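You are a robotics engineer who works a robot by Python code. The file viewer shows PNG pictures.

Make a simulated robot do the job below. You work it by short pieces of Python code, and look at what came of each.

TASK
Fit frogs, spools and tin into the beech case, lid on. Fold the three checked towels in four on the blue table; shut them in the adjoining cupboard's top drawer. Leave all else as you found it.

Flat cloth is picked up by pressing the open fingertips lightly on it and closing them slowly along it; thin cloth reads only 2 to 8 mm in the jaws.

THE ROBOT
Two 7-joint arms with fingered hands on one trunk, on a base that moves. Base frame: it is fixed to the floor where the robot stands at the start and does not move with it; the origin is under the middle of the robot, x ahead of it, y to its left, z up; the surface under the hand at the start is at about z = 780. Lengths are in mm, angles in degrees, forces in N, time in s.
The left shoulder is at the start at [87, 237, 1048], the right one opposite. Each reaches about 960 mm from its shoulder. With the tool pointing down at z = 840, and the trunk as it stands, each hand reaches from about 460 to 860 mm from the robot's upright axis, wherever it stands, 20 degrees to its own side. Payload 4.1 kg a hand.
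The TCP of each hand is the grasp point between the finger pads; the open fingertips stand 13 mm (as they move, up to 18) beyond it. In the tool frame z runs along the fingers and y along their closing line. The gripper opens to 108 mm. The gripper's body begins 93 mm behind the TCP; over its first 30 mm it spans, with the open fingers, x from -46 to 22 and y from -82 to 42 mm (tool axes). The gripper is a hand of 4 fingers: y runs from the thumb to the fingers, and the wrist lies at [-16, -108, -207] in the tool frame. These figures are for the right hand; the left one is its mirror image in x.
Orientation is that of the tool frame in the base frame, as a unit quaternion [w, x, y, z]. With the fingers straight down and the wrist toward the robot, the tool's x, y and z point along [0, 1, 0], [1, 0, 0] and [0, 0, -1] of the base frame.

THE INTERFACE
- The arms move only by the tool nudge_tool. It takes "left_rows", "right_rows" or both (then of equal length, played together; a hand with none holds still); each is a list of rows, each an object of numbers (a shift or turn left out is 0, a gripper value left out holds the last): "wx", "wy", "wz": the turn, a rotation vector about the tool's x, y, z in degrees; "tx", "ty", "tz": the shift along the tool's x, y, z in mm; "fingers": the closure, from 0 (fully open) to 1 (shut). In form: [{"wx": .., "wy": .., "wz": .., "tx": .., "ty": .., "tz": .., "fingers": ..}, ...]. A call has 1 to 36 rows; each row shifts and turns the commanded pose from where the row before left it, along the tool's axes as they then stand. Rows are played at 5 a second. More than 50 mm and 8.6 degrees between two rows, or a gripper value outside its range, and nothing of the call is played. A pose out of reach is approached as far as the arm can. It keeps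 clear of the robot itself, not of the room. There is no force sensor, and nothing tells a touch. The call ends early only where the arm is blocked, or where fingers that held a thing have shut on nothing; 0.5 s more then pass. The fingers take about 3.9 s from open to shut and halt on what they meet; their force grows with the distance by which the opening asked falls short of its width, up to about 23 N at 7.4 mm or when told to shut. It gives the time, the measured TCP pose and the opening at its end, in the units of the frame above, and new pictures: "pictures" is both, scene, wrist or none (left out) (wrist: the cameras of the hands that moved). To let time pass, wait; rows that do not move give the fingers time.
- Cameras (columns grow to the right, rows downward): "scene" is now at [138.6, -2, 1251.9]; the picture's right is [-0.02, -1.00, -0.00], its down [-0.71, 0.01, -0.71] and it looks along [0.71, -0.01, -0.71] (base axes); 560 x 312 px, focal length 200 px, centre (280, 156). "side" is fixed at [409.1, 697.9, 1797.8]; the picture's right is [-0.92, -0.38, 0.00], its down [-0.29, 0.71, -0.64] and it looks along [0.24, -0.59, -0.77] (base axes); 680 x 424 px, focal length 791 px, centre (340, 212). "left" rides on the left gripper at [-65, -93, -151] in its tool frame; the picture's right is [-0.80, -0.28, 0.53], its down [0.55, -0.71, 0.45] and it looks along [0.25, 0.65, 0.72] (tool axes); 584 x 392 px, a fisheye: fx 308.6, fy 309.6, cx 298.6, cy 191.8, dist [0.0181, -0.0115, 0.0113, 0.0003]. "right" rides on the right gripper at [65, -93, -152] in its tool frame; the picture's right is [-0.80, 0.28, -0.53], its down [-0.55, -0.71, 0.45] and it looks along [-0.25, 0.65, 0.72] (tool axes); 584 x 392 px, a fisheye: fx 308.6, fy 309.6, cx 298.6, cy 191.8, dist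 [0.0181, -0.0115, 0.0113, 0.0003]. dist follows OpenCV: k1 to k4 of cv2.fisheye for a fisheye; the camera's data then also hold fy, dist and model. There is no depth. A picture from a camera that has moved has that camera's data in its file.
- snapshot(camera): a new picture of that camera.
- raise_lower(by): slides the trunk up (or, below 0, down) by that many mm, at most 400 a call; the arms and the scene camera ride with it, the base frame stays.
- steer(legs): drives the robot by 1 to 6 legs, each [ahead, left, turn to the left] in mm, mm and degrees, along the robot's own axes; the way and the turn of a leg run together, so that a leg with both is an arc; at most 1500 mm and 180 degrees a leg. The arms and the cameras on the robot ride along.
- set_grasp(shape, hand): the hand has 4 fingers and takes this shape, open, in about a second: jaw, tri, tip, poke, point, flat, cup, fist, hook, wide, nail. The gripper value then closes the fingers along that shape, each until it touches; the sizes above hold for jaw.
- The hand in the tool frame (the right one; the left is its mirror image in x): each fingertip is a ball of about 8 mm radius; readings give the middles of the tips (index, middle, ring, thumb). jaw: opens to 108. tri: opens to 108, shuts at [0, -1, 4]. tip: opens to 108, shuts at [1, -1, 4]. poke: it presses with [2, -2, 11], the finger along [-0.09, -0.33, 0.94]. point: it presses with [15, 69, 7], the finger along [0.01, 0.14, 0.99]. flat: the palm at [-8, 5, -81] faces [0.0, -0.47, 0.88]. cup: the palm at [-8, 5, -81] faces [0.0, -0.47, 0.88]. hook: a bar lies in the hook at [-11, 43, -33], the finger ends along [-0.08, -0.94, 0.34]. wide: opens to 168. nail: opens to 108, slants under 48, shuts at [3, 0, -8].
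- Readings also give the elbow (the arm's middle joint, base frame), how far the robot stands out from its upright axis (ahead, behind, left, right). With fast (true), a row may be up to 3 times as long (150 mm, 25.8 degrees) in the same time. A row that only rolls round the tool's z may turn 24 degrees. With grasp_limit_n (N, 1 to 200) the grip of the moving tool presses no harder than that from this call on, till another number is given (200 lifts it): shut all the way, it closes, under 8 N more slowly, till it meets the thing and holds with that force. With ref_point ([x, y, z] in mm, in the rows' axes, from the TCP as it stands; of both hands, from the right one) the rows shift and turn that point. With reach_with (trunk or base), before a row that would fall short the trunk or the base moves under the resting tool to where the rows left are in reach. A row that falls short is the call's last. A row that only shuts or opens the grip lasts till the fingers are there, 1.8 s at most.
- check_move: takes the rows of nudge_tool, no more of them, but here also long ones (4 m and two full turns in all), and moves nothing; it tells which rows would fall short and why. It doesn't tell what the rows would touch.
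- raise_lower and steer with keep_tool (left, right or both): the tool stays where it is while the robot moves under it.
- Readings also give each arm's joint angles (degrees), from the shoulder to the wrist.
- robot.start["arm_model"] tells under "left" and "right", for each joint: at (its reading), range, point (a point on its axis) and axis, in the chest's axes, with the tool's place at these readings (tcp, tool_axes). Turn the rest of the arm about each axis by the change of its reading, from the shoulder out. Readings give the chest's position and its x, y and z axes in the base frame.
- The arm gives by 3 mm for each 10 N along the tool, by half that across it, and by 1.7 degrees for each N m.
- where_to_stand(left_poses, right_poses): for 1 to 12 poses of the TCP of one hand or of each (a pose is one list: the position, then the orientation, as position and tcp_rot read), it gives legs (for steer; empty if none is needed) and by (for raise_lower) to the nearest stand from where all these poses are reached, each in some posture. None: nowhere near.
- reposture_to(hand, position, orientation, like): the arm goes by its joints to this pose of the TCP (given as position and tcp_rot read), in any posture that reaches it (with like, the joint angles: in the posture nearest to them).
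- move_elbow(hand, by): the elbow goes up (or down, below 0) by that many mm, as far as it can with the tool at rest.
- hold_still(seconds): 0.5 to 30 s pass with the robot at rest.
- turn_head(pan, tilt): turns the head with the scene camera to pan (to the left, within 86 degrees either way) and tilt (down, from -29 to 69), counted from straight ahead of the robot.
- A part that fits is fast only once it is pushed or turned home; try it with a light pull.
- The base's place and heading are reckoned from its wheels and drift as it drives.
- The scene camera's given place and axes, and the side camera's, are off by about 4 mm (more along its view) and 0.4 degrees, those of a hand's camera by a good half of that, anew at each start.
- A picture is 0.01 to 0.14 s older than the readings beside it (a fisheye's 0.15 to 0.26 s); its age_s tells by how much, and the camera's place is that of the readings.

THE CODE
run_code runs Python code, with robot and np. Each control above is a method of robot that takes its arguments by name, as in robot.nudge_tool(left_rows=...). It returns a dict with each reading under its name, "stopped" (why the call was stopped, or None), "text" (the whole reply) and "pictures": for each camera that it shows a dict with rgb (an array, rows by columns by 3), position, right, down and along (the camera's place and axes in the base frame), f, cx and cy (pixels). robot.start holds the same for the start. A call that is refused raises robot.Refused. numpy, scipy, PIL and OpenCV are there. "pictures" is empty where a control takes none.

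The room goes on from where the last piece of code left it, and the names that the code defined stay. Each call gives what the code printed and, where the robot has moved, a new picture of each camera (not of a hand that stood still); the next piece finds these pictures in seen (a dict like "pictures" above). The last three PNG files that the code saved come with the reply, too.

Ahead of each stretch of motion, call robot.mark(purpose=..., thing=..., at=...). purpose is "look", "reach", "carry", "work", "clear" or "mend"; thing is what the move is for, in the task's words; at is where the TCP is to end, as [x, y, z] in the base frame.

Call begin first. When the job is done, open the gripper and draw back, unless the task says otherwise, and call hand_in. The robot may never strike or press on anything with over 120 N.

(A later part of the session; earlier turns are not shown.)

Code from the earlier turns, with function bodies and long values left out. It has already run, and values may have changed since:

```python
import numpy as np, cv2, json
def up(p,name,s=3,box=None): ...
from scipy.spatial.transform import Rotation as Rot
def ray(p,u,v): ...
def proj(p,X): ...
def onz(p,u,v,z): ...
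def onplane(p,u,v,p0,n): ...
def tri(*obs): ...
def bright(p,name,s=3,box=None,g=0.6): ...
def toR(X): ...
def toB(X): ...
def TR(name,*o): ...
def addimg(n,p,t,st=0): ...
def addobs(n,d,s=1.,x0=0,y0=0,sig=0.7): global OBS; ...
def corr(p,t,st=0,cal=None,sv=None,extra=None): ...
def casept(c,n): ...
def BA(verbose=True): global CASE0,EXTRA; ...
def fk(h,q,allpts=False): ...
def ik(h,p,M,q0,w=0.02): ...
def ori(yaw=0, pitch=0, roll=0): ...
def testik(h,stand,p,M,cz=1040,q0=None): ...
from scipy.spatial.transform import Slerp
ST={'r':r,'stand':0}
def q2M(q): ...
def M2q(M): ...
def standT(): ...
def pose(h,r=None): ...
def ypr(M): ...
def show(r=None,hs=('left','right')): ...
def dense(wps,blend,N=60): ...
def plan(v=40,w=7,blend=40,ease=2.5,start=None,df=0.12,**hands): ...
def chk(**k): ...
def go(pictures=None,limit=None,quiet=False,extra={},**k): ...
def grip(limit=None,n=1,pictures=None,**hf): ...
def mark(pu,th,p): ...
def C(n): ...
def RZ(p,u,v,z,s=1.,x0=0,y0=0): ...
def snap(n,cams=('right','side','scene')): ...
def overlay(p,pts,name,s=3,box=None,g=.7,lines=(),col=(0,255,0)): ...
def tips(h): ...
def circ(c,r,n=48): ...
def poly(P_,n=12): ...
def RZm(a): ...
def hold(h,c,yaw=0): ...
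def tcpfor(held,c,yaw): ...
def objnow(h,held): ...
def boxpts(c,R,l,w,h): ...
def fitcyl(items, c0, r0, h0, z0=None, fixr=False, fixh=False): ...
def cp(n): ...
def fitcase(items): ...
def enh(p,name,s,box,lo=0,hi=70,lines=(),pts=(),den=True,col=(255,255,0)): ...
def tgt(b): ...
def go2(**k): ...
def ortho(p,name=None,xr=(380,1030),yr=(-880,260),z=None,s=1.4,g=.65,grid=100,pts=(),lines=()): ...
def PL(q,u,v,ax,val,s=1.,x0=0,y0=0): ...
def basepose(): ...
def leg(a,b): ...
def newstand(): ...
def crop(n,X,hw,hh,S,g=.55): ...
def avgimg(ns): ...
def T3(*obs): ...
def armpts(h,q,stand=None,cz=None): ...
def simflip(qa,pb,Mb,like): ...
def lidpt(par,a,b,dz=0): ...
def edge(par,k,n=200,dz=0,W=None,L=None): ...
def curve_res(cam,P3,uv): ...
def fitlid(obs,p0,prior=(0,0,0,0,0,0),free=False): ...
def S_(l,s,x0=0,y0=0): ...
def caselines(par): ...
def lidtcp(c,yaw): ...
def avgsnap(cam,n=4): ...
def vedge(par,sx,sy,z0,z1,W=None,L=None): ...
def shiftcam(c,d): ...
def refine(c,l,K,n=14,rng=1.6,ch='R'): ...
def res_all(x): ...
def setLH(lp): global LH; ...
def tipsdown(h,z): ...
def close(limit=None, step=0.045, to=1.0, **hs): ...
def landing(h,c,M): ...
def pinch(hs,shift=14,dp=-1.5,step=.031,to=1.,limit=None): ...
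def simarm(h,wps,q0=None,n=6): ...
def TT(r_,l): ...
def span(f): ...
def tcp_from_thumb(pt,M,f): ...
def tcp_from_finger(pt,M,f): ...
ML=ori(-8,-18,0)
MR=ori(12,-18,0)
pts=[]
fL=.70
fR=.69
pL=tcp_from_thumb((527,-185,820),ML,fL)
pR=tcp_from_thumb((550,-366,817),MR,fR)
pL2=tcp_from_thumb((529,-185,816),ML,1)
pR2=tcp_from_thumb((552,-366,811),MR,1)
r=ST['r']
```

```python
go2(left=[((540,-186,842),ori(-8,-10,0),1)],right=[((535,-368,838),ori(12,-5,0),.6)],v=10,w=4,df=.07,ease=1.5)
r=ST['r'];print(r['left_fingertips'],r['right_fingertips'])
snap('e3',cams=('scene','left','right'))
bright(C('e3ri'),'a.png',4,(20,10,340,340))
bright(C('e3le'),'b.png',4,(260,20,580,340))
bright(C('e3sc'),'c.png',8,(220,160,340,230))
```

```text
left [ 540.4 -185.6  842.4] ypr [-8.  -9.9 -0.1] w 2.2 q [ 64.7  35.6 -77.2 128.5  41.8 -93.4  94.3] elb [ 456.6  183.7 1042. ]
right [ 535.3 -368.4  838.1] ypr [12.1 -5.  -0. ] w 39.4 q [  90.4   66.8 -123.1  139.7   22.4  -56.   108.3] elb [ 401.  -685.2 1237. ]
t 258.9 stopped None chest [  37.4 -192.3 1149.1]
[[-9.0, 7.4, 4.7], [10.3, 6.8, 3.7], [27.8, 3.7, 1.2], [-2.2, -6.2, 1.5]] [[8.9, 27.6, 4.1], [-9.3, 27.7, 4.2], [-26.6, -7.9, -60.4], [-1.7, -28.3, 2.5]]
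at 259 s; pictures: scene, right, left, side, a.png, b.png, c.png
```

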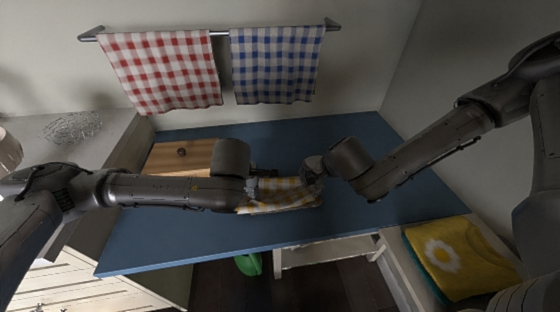

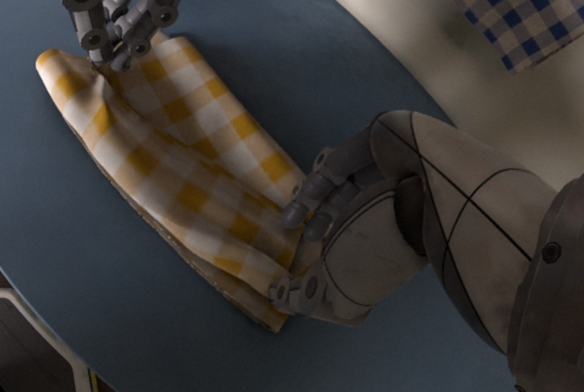

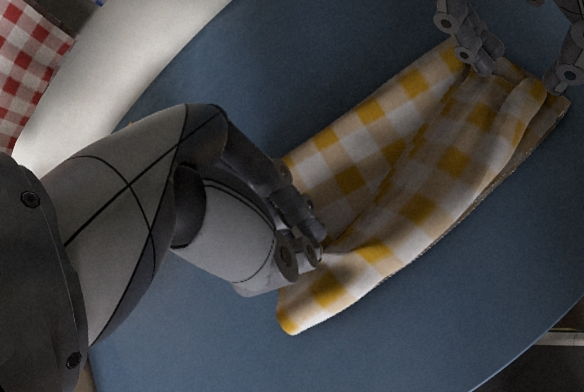

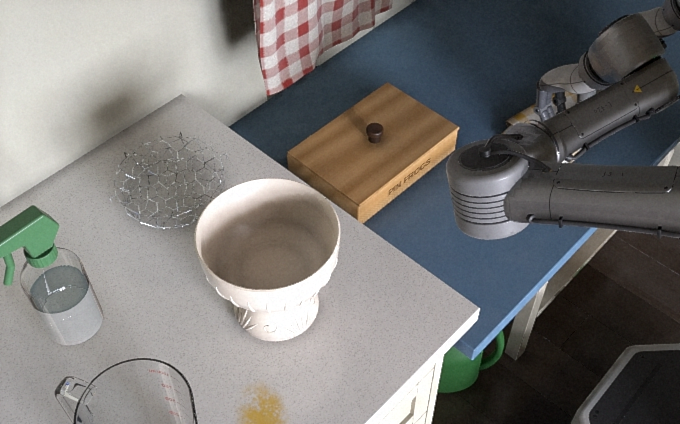

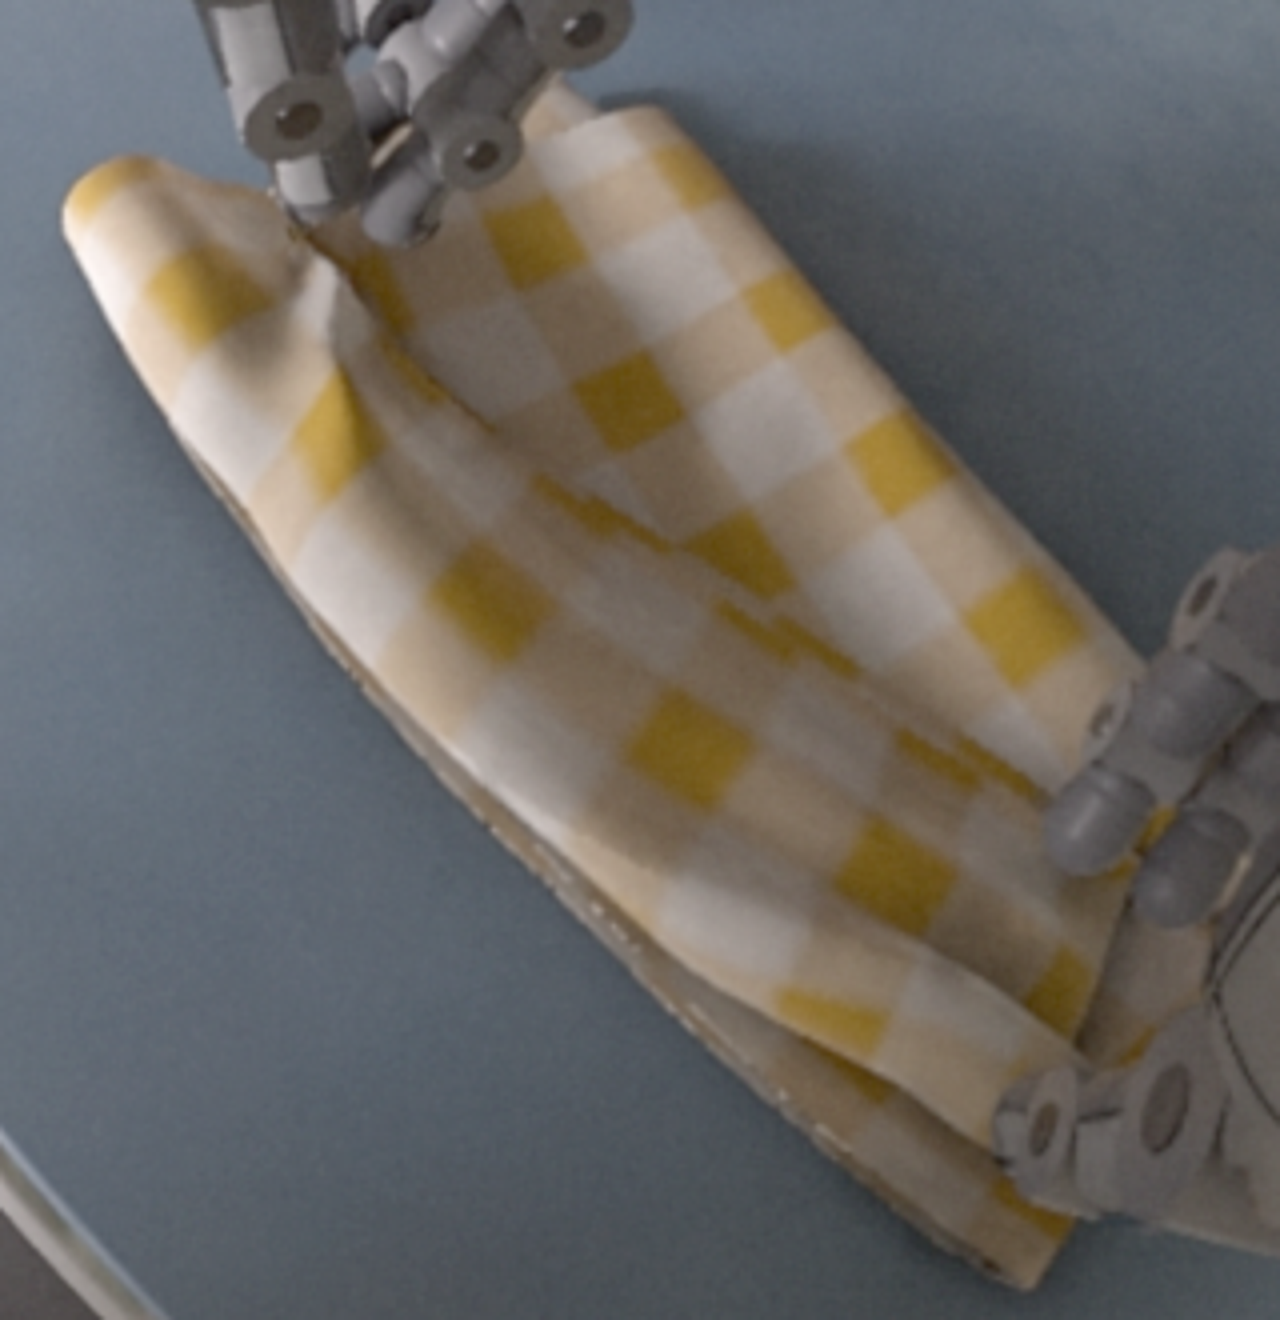

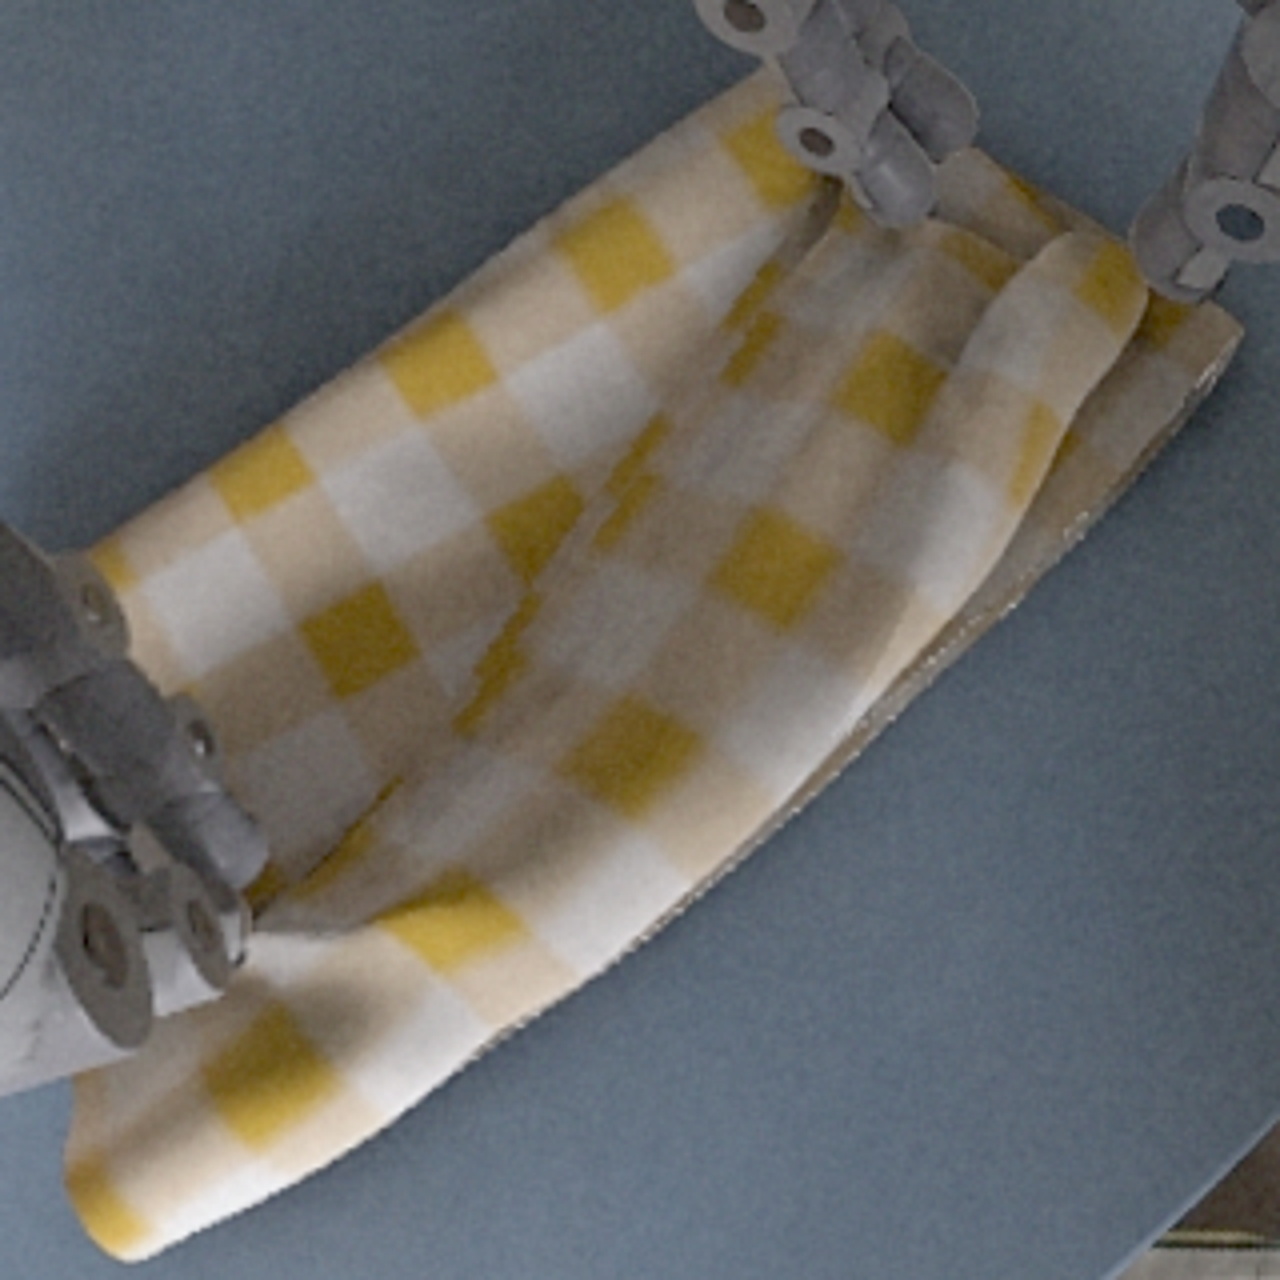

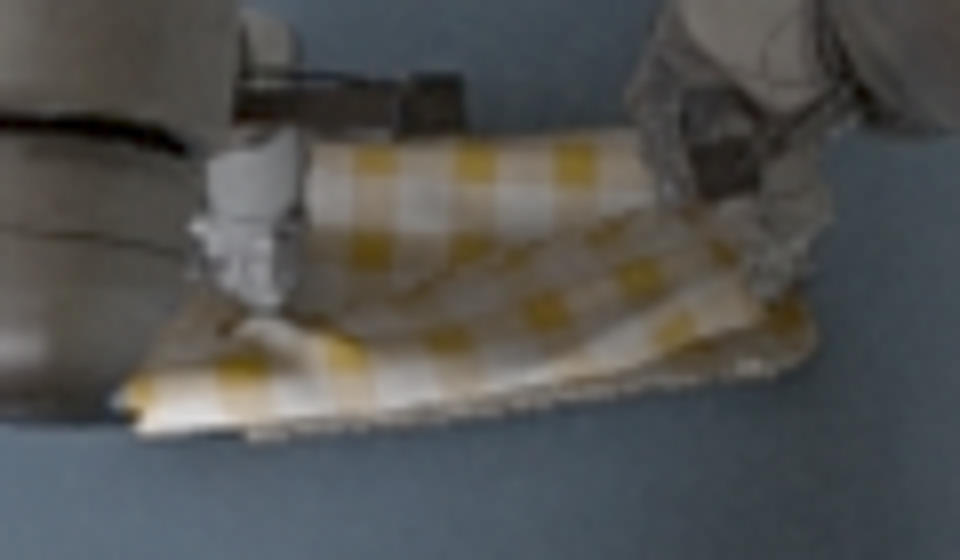

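```python
print('Lend',T3(('e3ri',105,185,4,20,10),('e3le',100,1205,4,260,20),('e3sc',140,390,8,220,160)))
print('ysq L',T3(('e3ri',207,293,4,20,10),('e3le',272,1078,4,260,20),('e3sc',242,368,8,220,160)))
print('ysq L2',T3(('e3ri',335,435,4,20,10),('e3le',462,920,4,260,20),('e3sc',345,352,8,220,160)))
print('ysq 3',T3(('e3ri',490,600,4,20,10),('e3le',633,755,4,260,20),('e3sc',450,340,8,220,160)))
print('ysq 4',T3(('e3ri',688,748,4,20,10),('e3le',772,568,4,260,20),('e3sc',545,312,8,220,160)))
print('ysq 5',T3(('e3ri',897,875,4,20,10),('e3le',890,388,4,260,20),('e3sc',637,277,8,220,160)))
print('patch R',T3(('e3ri',838,1018,4,20,10),('e3le',1030,450,4,260,20),('e3sc',675,328,8,220,160)))
print('lower corner R',T3(('e3ri',1030,1287,4,20,10),('e3le',1243,328,4,260,20),('e3sc',815,345,8,220,160)))
print('lower sq R',T3(('e3ri',1040,1205,4,20,10),('e3le',1165,318,4,260,20),('e3sc',785,322,8,220,160)))
for n,uv in (('e3ri',[(65,215),(170,410),(290,570),(450,745),(650,920),(990,1150)]),):
    for z in (803,810): print(z,[RZ(C(n),u,v,z,4,20,10).round().tolist() for u,v in uv])
for z in (803,810): print(z,[RZ(C('e3le'),u,v,z,4,260,20).round().tolist() for u,v in [(135,1262),(400,1115),(590,970),(860,715),(1010,540),(1145,290)]])
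for z in (790,800): print(z,[RZ(C('e3le'),u,v,z,4,260,20).round().tolist() for u,v in [(480,1055),(650,935),(830,770),(1010,610),(1215,380)]])
ortho(C('e3le'),'a.png',xr=(460,680),yr=(-440,-120),z=808,s=3.5,grid=20)
ortho(C('e3ri'),'b.png',xr=(460,680),yr=(-440,-120),z=808,s=3.5,grid=20)
```

```text
Lend (array([ 519.6, -134.4,  809.3]), [2.3, 3.0, 0.8])
ysq L (array([ 520.3, -175.2,  812.3]), [1.8, 3.3, 1.7])
ysq L2 (array([ 521.4, -216.3,  812.1]), [1.5, 4.0, 2.7])
ysq 3 (array([ 524.4, -256.6,  807.1]), [1.6, 3.3, 1.8])
ysq 4 (array([ 533.6, -297.5,  802.9]), [1.4, 3.4, 2.0])
ysq 5 (array([ 541.9, -337.9,  806.1]), [1.0, 2.8, 2.2])
patch R (array([ 515. , -346.3,  806.9]), [1.3, 3.0, 1.7])
lower corner R (array([ 501.8, -401.4,  801.6]), [1.0, 3.1, 2.2])
lower sq R (array([ 515.7, -394.5,  798.4]), [1.4, 2.3, 2.5])
803 [[510.0, -128.0, 803.0], [503.0, -185.0, 803.0], [502.0, -227.0, 803.0], [502.0, -269.0, 803.0], [505.0, -313.0, 803.0], [515.0, -381.0, 803.0]]
810 [[507.0, -135.0, 810.0], [501.0, -190.0, 810.0], [499.0, -230.0, 810.0], [500.0, -271.0, 810.0], [503.0, -313.0, 810.0], [513.0, -379.0, 810.0]]
803 [[511.0, -134.0, 803.0], [505.0, -191.0, 803.0], [504.0, -231.0, 803.0], [507.0, -293.0, 803.0], [510.0, -335.0, 803.0], [523.0, -395.0, 803.0]]
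810 [[509.0, -137.0, 810.0], [504.0, -193.0, 810.0], [503.0, -231.0, 810.0], [505.0, -291.0, 810.0], [508.0, -331.0, 810.0], [521.0, -390.0, 810.0]]
790 [[507.0, -206.0, 790.0], [505.0, -242.0, 790.0], [506.0, -285.0, 790.0], [504.0, -330.0, 790.0], [504.0, -398.0, 790.0]]
800 [[505.0, -208.0, 800.0], [503.0, -242.0, 800.0], [504.0, -283.0, 800.0], [502.0, -326.0, 800.0], [502.0, -391.0, 800.0]]
at 259 s; pictures: a.png, b.png
```

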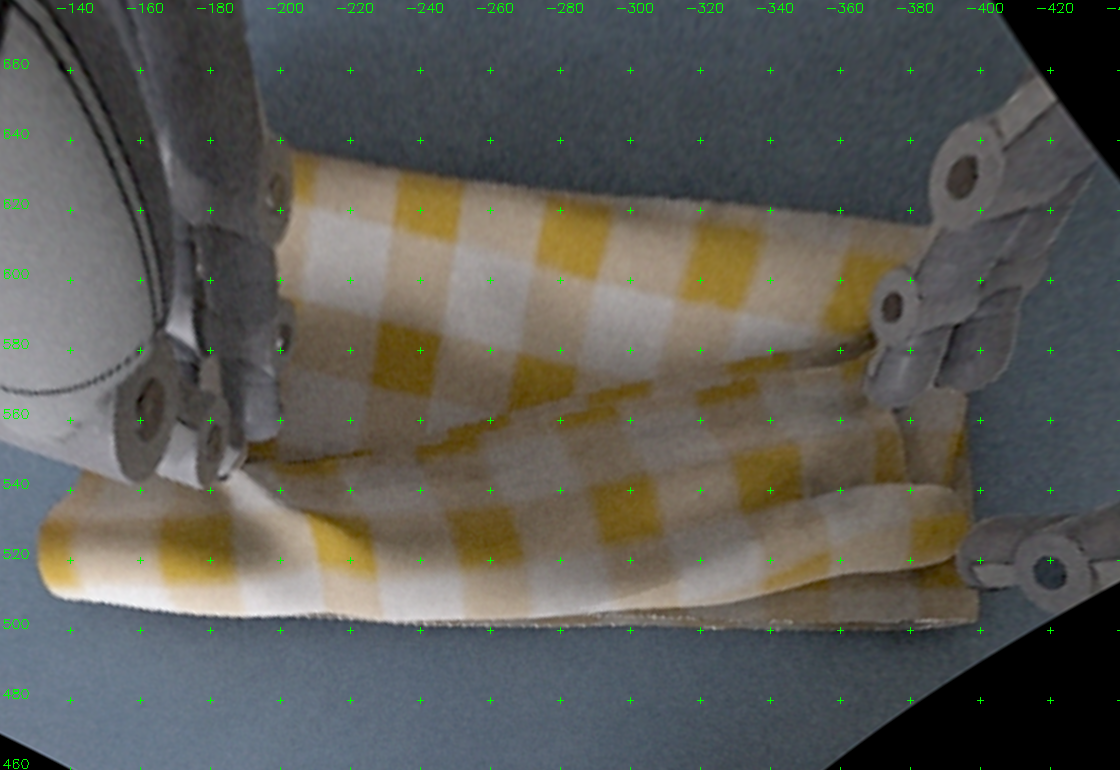

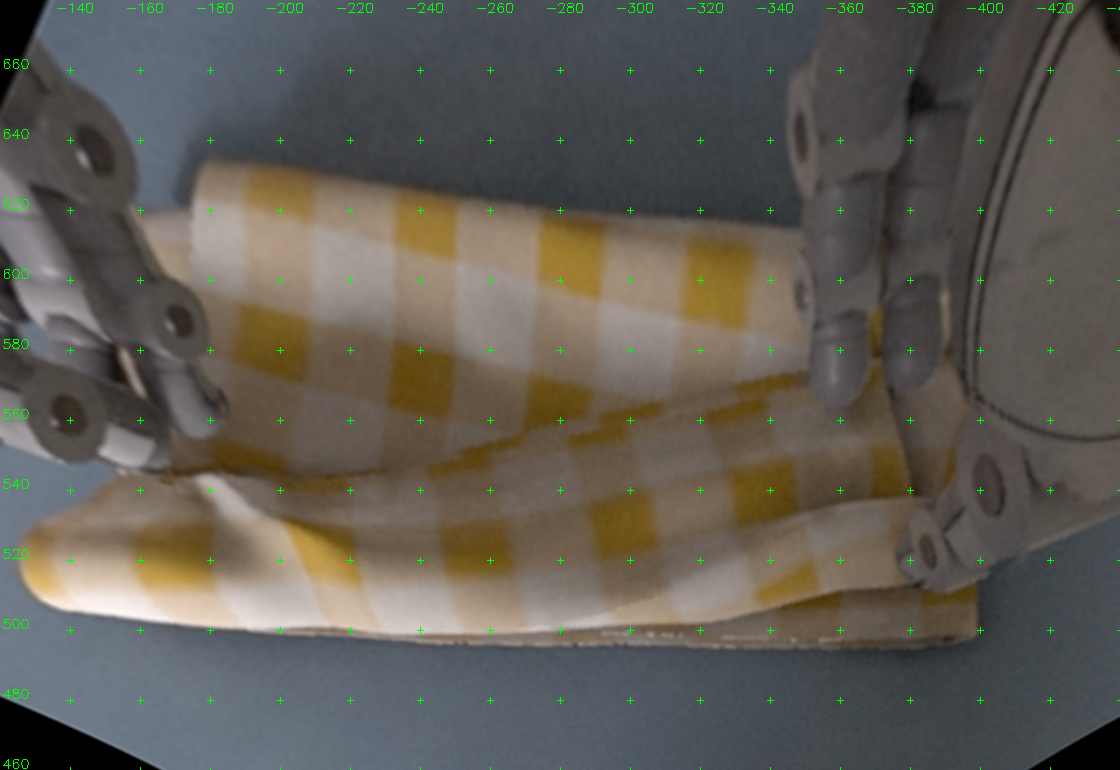

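```python
ML=ori(-6,-1,0);MR=ori(10,-4,0)
fL=.58;fR=.66
L0=tcp_from_thumb((492,-192,828),ML,fL);L1=tcp_from_thumb((492,-192,810),ML,fL);L2=tcp_from_thumb((494,-192,799.5),ML,fL)
R0=tcp_from_thumb((503,-370,828),MR,fR);R1=tcp_from_thumb((504,-370,812),MR,fR);R2=tcp_from_thumb((510,-369,802),MR,fR)
print(L2,R2,L2+ML@[0,span(fL)/2,4.3],R2+MR@[0,span(fR)/2,4.3])
L3=tcp_from_thumb((500,-193,798),ML,1);R3=tcp_from_thumb((518,-368,799.5),MR,1)
simarm('right',[(R2,MR),(R3,MR)]);simarm('left',[(L2,ML),(L3,ML)])
rows,path=plan(left=[(L0+[0,0,8],ML,fL),(L1,ML,fL),(L2,ML,fL),(L3,ML,1)],right=[(R0,MR,fR),(R1,MR,fR),(R2,MR,fR),(R3,MR,1)],v=10,blend=5,df=.06)
print(robot.check_move(**rows)['text'])
```

```text
[ 524.6 -195.2  801.7] [ 536.2 -364.4  802.8] [ 555.1 -198.4  796.8] [ 562.  -359.8  796.7]
right [ 536. -364.  803.] q [  84.   63. -123.  136.   17.  -58.  113.] e 0.0 el [ 413. -678. 1203.] wr [ 447. -396. 1017.]
right [ 527. -366.  802.] q [  84.   64. -123.  137.   16.  -59.  113.] e 0.0 el [ 410. -682. 1201.] wr [ 437. -399. 1016.]
left [ 525. -195.  802.] q [ 60.  32. -86. 128.  23. -95. 100.] e 0.0 el [ 444.  171. 1001.] wr [ 422. -168. 1010.]
left [ 508. -194.  801.] q [ 59.  32. -87. 130.  22. -97. 102.] e 0.0 el [441. 171. 996.] wr [ 406. -167. 1009.]
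every row is in reach
left fingertips at the last pose, as now bent (base frame): [[411.0, -368.0, 795.0], [418.0, -350.0, 796.0], [424.0, -333.0, 799.0], [402.0, -356.0, 799.0]]
right fingertips at the last pose, as now bent (base frame): [[395.0, -521.0, 795.0], [392.0, -539.0, 795.0], [358.0, -551.0, 862.0], [337.0, -522.0, 800.0]]
at 259 s; pictures: scene, side
```

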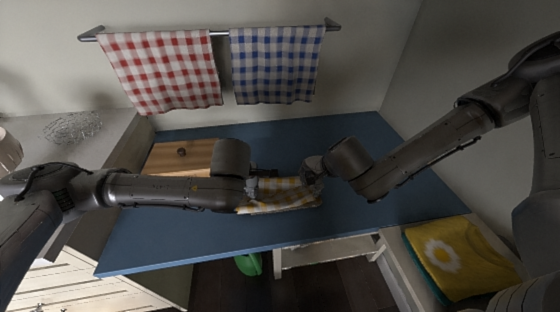

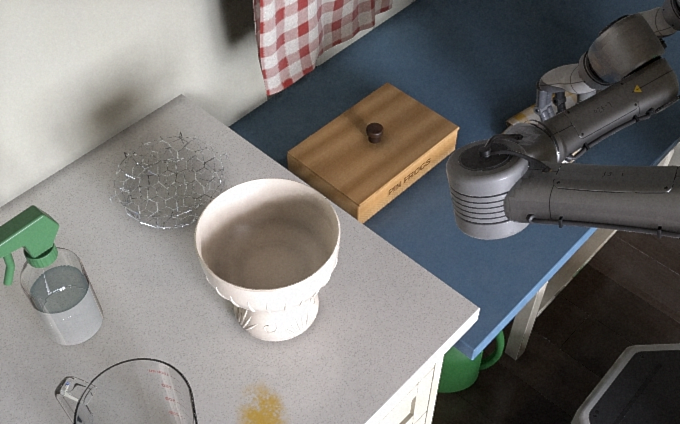

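```python
mark('mend','yellow checked towel: pinch the rolled hem',R3)
go2(left=[(L0+[0,0,8],ML,fL),(L1,ML,fL),(L2,ML,fL)],right=[(R0+[0,0,3],MR,fR),(R1,MR,fR),(R2,MR,fR)],v=[12,12,7],blend=5,df=.06,ease=1.5)
snap('e4',cams=('left','right'))
go2(left=[(L3,ML,1)],right=[(R3,MR,1)],v=8,df=.032,ease=0)
r=ST['r'];print(r['left_fingertips'],r['right_fingertips'])
snap('e5',cams=('scene','left','right'))
bright(C('e4le'),'c.png',3,(260,20,580,340))
bright(C('e5ri'),'a.png',3,(20,10,340,340))
bright(C('e5le'),'b.png',3,(260,20,580,340))
```

```text
left [ 523.9 -195.1  802.1] ypr [-6.5 -1.4  0.2] w 44.5 q [ 60.2  32.4 -86.2 129.3  23.6 -95.6 100.8] elb [ 444.6  172.8 1003. ]
right [ 536.3 -364.6  802.6] ypr [10.1 -3.9 -0.2] w 35.2 q [  84.1   63.5 -122.   136.8   16.8  -59.2  112.3] elb [ 413.8 -679.4 1201. ]
t 261.9 stopped None chest [  37.3 -192.4 1149.1]
left [ 508.8 -194.   801.5] ypr [-6.1 -1.   0.1] w 9.6 q [ 59.2  32.  -86.9 131.3  22.  -97.9 102.2] elb [441.5 172.7 996. ]
right [ 526.9 -365.9  802.1] ypr [ 9.5 -3.8 -0.1] w 9.0 q [  83.8   63.7 -122.7  138.2   15.4  -60.6  113.7] elb [ 411.3 -681.4 1199. ]
t 265.2 stopped None chest [  37.  -192.4 1148.9]
[[-9.0, 11.6, 4.0], [10.0, 12.2, 2.7], [27.7, 9.0, 1.2], [-1.5, -5.9, 0.6]] [[10.7, 10.8, 4.1], [-8.6, 13.4, 2.5], [-27.3, -4.3, -70.4], [1.6, -6.0, 0.9]]
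at 265 s; pictures: scene, right, left, side, c.png, a.png, b.png
```

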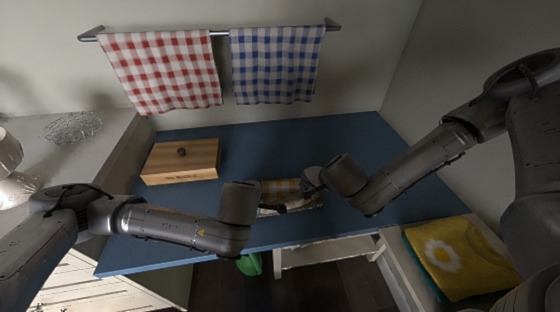

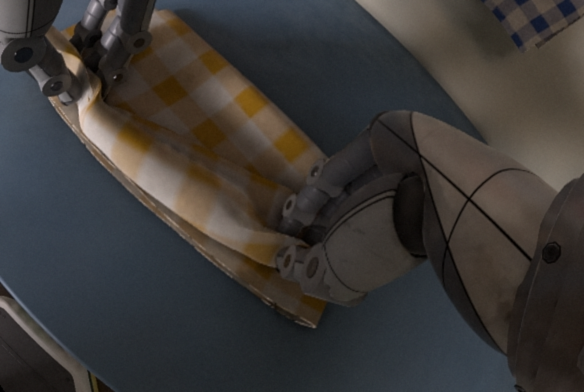

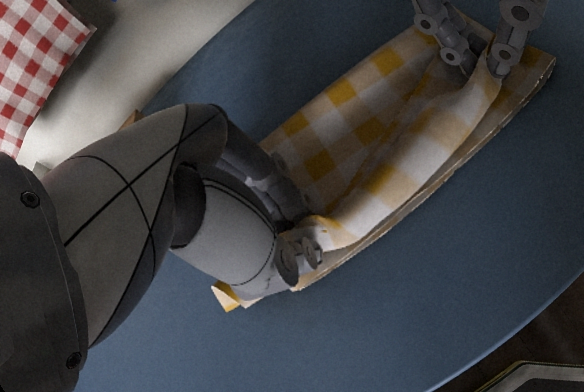

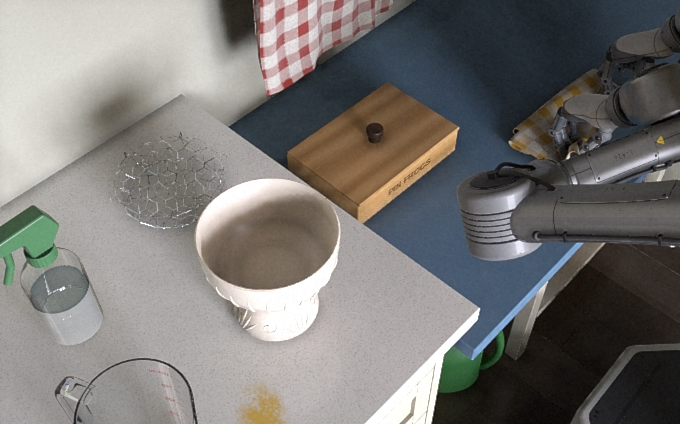

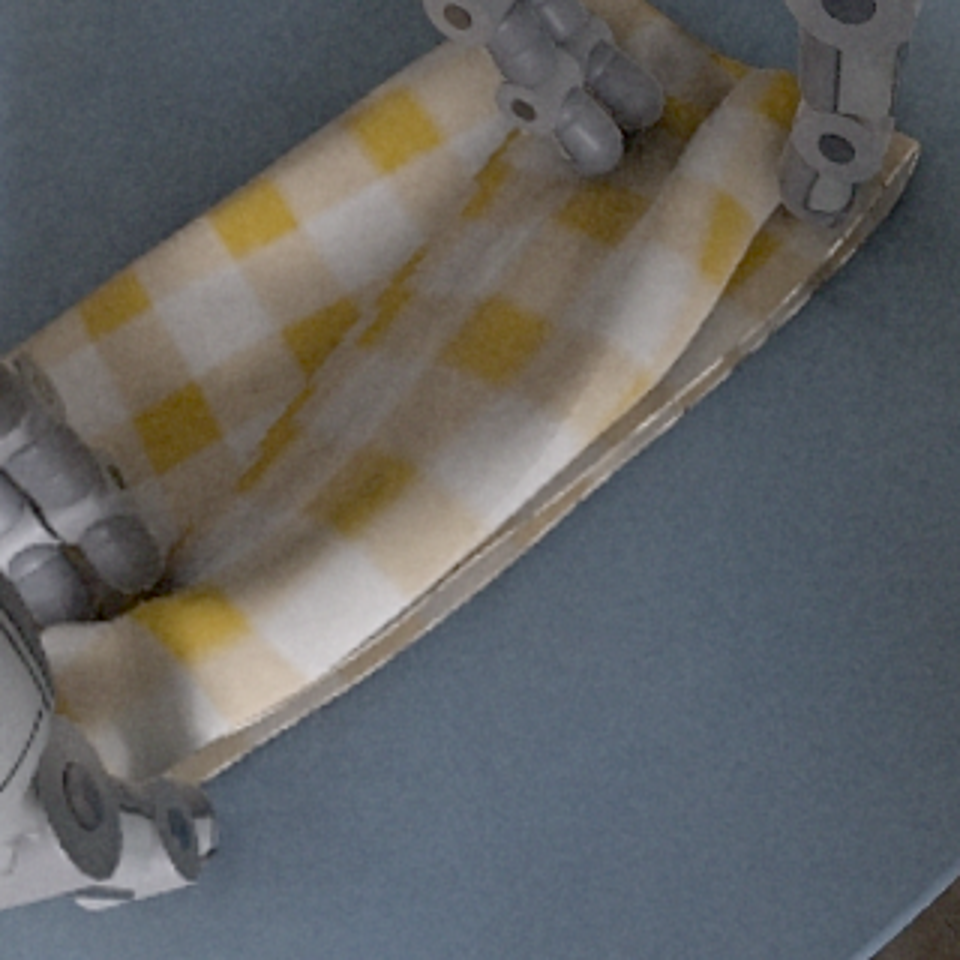

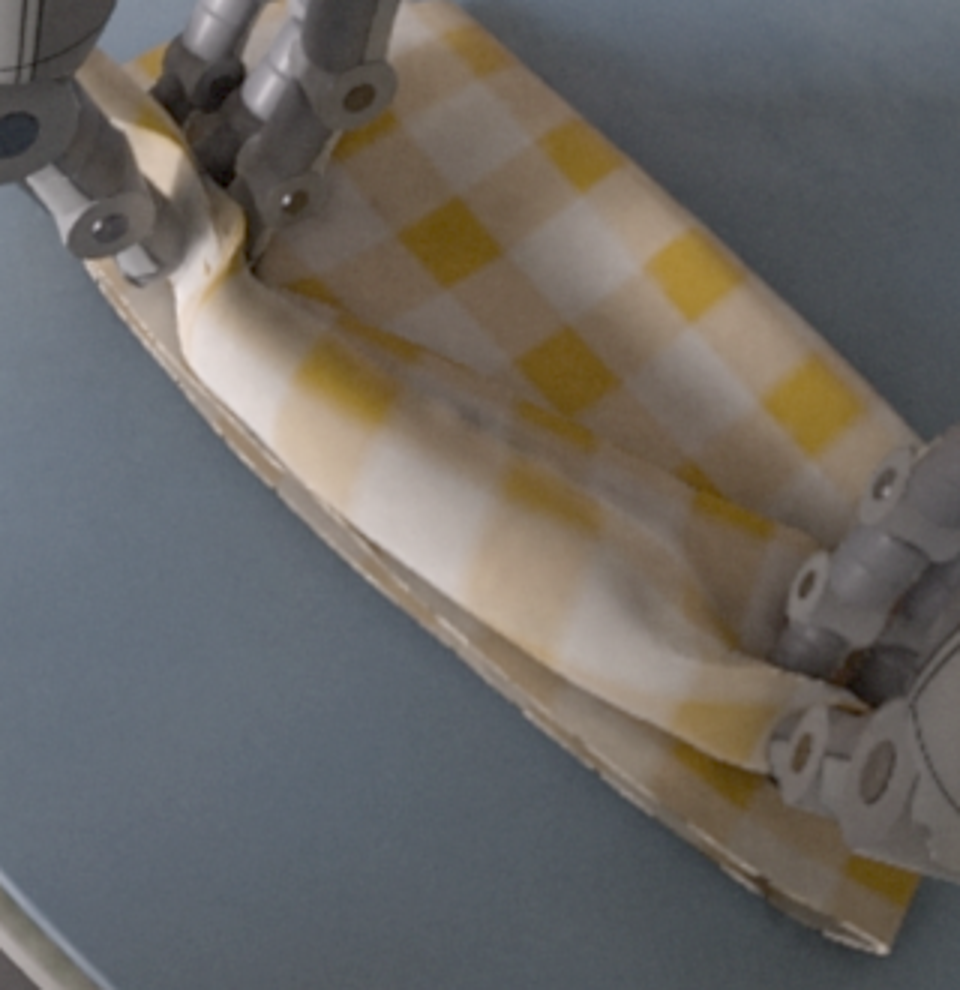

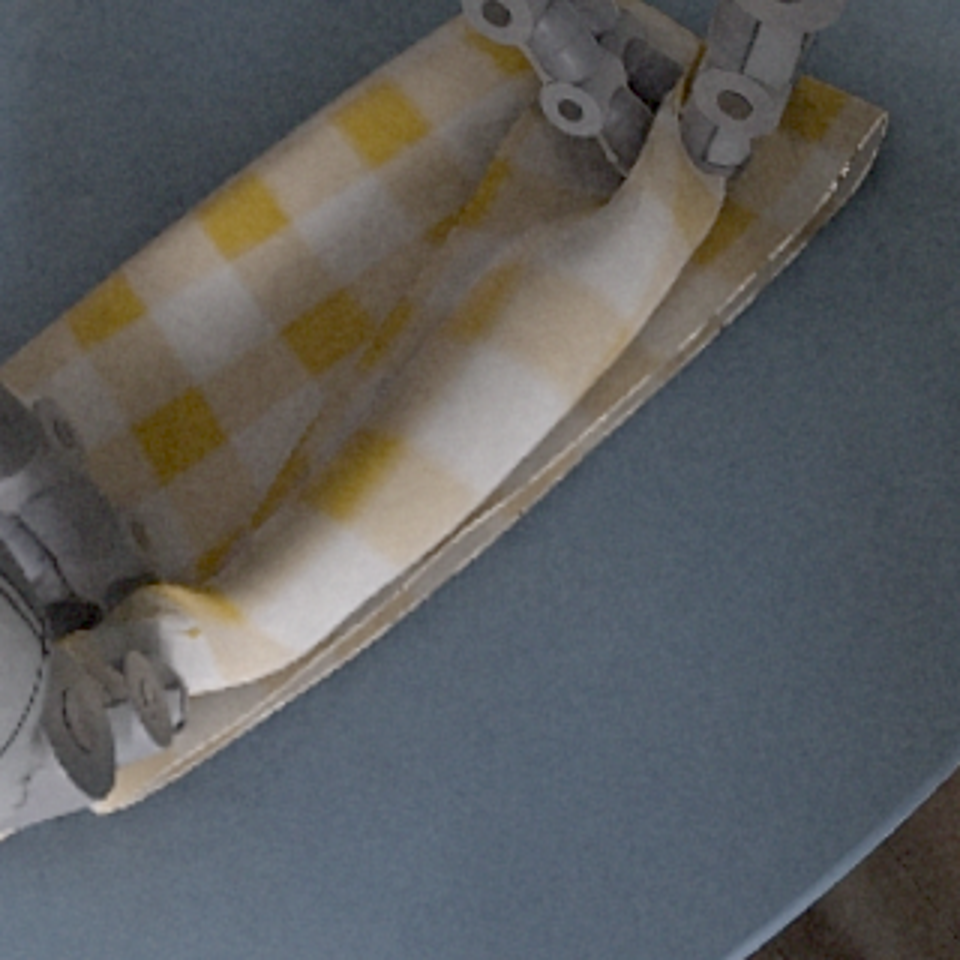

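```python
def sim2(h,wps,q0=None,n=6,start=None,quiet=False):
    # wps: (base,cz,p,M)
    q=np.array(ST['r'][h+'_joint angles']) if q0 is None else np.array(q0,float)
    if start is None: p0,M0=pose(h); b0=np.array(basepose()); c0=ST['r']['chest position'][2]
    else: b0,c0,p0,M0=start; b0=np.array(b0,float); p0=np.array(p0,float)
    for b1,c1,p1,M1 in wps:
        sl=Slerp([0,1],Rot.from_matrix([M0,M1])); b1=np.array(b1,float); em=0
        for t in np.linspace(0,1,n+1)[1:]:
            q,e,pts=testik(h,b0+(b1-b0)*t,p0+(np.array(p1)-p0)*t,sl(t).as_matrix(),c0+(c1-c0)*t,q); em=max(em,e)
        if not quiet: print(h,np.round(p1),'q',q.round(),'e',round(em,1),'el',pts[3].round(),'wr',pts[5].round())
        p0,M0,b0,c0=np.array(p1,float),M1,b1,c1
    return q
b0=np.array(basepose());print(b0)
b1=b0+[0,0,-27]
def rotb(p,b0,b1): return np.r_[b1[:2],0]+RZm(b1[2]-b0[2])@(np.array(p,float)-np.r_[b0[:2],0])
psi=-20;u=RZm(psi)@[1,0,0];nn=RZm(psi)@[0,1,0];Cc=np.array([565,-620,0.])
for h,s,y,q0 in(('left',1,-6,None),('right',-1,10,[62,34,-86,138,18,-95,102])):
    top=np.array([690,-280+s*88,1085])
    if q0 is not None:
        q0,e,pts=testik(h,b0,*pose(h),1149,np.array(q0,float));print(q0.round(),pts[3].round())
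    W=[(b0,1149,(590,-280+s*88,890),ori(y,5,0)),(b0,1149,top,ori(y,25,0)),(b1,1149,rotb(top,b0,b1),ori(y-27,25,0)),
       (b1,1149,Cc+u*190+nn*s*88+[0,0,1065],ori(y+psi,25,0)),(b1,1149,Cc-u*120+nn*s*88+[0,0,885],ori(y+psi,-5,0)),(b1,1149,Cc+u*30+nn*s*88+[0,0,810],ori(y+psi,0,0))]
    sim2(h,W,q0)
```

```text
[  32.  -192.4    0.8]
left [ 590 -192  890] q [ 67.  36. -79. 127.  29. -94.  96.] e 0.0 el [ 464.  177. 1060.] wr [ 467. -163. 1087.]
left [ 690 -192 1085] q [ 81.  40. -70. 121.  28. -91.  89.] e 0.0 el [ 480.  177. 1162.] wr [ 507. -156. 1227.]
left [ 618. -491. 1085.] q [ 81.  40. -70. 121.  28. -91.  89.] e 0.0 el [ 599.  -67. 1162.] wr [ 472. -376. 1227.]
left [ 774. -602. 1065.] q [ 86.  25. -74.  76.  29. -70.  81.] e 0.0 el [ 572. -171. 1161.] wr [ 614. -506. 1207.]
left [ 482. -496.  885.] q [  71.   23.  -75.  118.   43. -101.  102.] e 0.0 el [ 566. -142. 1057.] wr [ 409. -442. 1101.]
left [ 623. -548.  810.] q [ 70.  22. -80.  90.  34. -78.  90.] e 0.0 el [ 559. -146. 1041.] wr [ 533. -486. 1017.]
[ 54.  65. -86. 138.  23. -73.  90.] [ 357. -721. 1080.]
right [ 590 -368  890] q [ 62.  69. -81. 138.  27. -70.  88.] e 0.0 el [ 362. -726. 1129.] wr [ 469. -406. 1087.]
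right [ 690 -368 1085] q [ 75.  73. -71. 132.  31. -65.  84.] e 0.0 el [ 365. -724. 1203.] wr [ 510. -416. 1227.]
right [ 539. -648. 1085.] q [ 75.  73. -71. 132.  31. -65.  84.] e 0.0 el [  88. -817. 1203.] wr [ 357. -609. 1227.]
right [ 713. -768. 1065.] q [ 80.  57. -76.  86.  48. -35.  55.] e 0.0 el [ 188. -783. 1189.] wr [ 528. -751. 1207.]
right [ 422. -662.  885.] q [ 68.  78. -85. 133.  47. -55.  69.] e 0.0 el [  42. -825. 1183.] wr [ 331. -662. 1101.]
right [ 563. -713.  810.] q [ 65.  60. -86. 102.  44. -43.  62.] e 0.0 el [ 139. -801. 1116.] wr [ 454. -710. 1017.]
at 265 s; pictures: none, as the robot has not moved
```

```python
b1=b0+[10,0,-17]
psi=-15;u=RZm(psi)@[1,0,0];nn=RZm(psi)@[0,1,0];Cc=np.array([575,-590,0.])
for h,s,y,q0 in(('left',1,-6,None),('right',-1,10,[40,55,-65,138,28,-90,80]),('right',-1,10,[25,45,-55,138,30,-100,70])):
    top=np.array([720,-310+s*88,1085])
    if q0 is not None:
        q0,e,pts=testik(h,b0,*pose(h),1149,np.array(q0,float));print(q0.round(),pts[3].round())
    W=[(b0,1149,(590,-280+s*88,890),ori(y,5,0)),(b0,1149,top,ori(y,25,0)),(b1,1149,rotb(top,b0,b1),ori(y-17,25,0)),
       (b1,1149,Cc+u*190+nn*s*88+[0,0,1065],ori(y+psi,25,0)),(b1,1149,Cc-u*110+nn*s*88+[0,0,885],ori(y+psi,-5,0)),(b1,1149,Cc+u*30+nn*s*88+[0,0,810],ori(y+psi,0,0))]
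    sim2(h,W,q0)
```

```text
left [ 590 -192  890] q [ 67.  36. -79. 127.  29. -94.  96.] e 0.0 el [ 464.  177. 1060.] wr [ 467. -163. 1087.]
left [ 720 -222 1085] q [ 83.  35. -71. 113.  28. -88.  88.] e 0.0 el [ 490.  145. 1164.] wr [ 537. -186. 1227.]
left [ 691. -422. 1085.] q [ 83.  35. -71. 113.  28. -88.  88.] e 0.0 el [ 579.   -3. 1164.] wr [ 527. -334. 1227.]
left [ 781. -554. 1065.] q [ 90.  15. -75.  72.  29. -70.  82.] e 0.0 el [ 550. -140. 1164.] wr [ 614. -473. 1207.]
left [ 492. -477.  885.] q [  74.   14.  -76.  112.   42. -101.  102.] e 0.0 el [ 542. -115. 1055.] wr [ 413. -429. 1101.]
left [ 627. -513.  810.] q [ 72.  13. -82.  86.  35. -79.  91.] e 0.0 el [ 536. -118. 1041.] wr [ 532. -459. 1017.]
[ 37.  58. -65. 138.  24. -82.  76.] [ 319. -716.  995.]
right [ 590 -368  890] q [ 44.  61. -59. 138.  28. -80.  74.] e 0.0 el [ 343. -719. 1038.] wr [ 469. -406. 1087.]
right [ 720 -398 1085] q [ 57.  66. -47. 126.  34. -69.  66.] e 0.0 el [ 368. -720. 1118.] wr [ 540. -446. 1227.]
right [ 640. -590. 1085.] q [ 57.  66. -47. 126.  34. -69.  66.] e 0.0 el [ 209. -795. 1118.] wr [ 454. -583. 1227.]
right [ 736. -724. 1065.] q [ 60.  64. -49.  96.  46. -47.  44.] e 0.0 el [ 224. -789. 1122.] wr [ 550. -724. 1207.]
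right [ 446. -647.  885.] q [ 38.  86. -53. 138.  49. -60.  61.] e 0.0 el [  63. -828. 1145.] wr [ 355. -655. 1101.]
right [ 581. -683.  810.] q [ 42.  67. -58. 110.  43. -53.  52.] e 0.0 el [ 152. -803. 1057.] wr [ 472. -689. 1017.]
[ 26.  50. -51. 137.  23. -89.  64.] [ 287. -690.  928.]
right [ 590 -368  890] q [ 34.  51. -45. 137.  27. -89.  63.] e 0.0 el [ 327. -690.  965.] wr [ 469. -406. 1087.]
right [ 720 -398 1085] q [ 49.  55. -33. 125.  32. -79.  55.] e 0.0 el [ 381. -689. 1048.] wr [ 540. -446. 1227.]
right [ 640. -590. 1085.] q [ 49.  55. -33. 125.  32. -79.  55.] e 0.0 el [ 231. -770. 1048.] wr [ 454. -583. 1227.]
right [ 736. -724. 1065.] q [ 53.  55. -32.  95.  44. -57.  33.] e 0.0 el [ 242. -769. 1065.] wr [ 550. -724. 1207.]
right [ 446. -647.  885.] q [ 22.  74. -31. 137.  50. -73.  52.] e 0.0 el [  56. -816. 1059.] wr [ 355. -655. 1101.]
right [ 581. -683.  810.] q [ 31.  58. -40. 110.  42. -63.  40.] e 0.0 el [ 143. -779.  988.] wr [ 472. -689. 1017.]
at 265 s; pictures: none, as the robot has not moved
```

```python
mark('mend','yellow checked towel: lift it to hang straight',(720,-398,1075))
r=robot.move_elbow(hand='right',by=-220);ST['r']=r;show()
go2(left=[((560,-196,870),ori(-6,3,0)),((620,-205,980),ori(-6,14,0)),((720,-221,1090),ori(-6,25,0))],
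    right=[((570,-369,862),ori(10,2,0)),((622,-380,968),ori(10,14,0)),((720,-397,1078),ori(10,25,0))],v=26,blend=60)
snap('e6',cams=('scene','left','right','side'))
bright(C('e6sc'),'a.png',4,(180,40,420,240))
bright(C('e6le'),'b.png',2)
bright(C('e6si'),'c.png',3,(380,0,680,220))
```

```text
left [ 508.7 -194.   801.5] ypr [-6.1 -1.   0.1] w 6.1 q [ 59.1  32.  -87.  131.2  22.  -97.8 102.1] elb [441.5 172.7 996. ]
right [ 527.4 -365.9  802.6] ypr [ 9.7 -4.   0. ] w 9.0 q [ 34.9  57.  -62.2 138.9  23.7 -83.6  74.2] elb [ 314.  -712.2  984. ]
t 267.2 stopped None chest [  36.5 -192.3 1149.8]
left [ 718.9 -219.4 1089.7] ypr [-5.7 25.1 -0.2] w 2.6 q [ 83.8  36.2 -70.  114.8  28.4 -89.3  88.1] elb [ 489.4  150.  1167. ]
right [ 719.5 -397.4 1076.6] ypr [10.1 25.1  0.1] w 5.1 q [ 54.9  63.9 -43.7 127.   32.8 -71.6  64.2] elb [ 369.8 -716.  1099. ]
t 271.9 stopped None chest [  37.9 -192.7 1146.9]
at 272 s; pictures: scene, right, left, side, a.png, b.png, c.png
```

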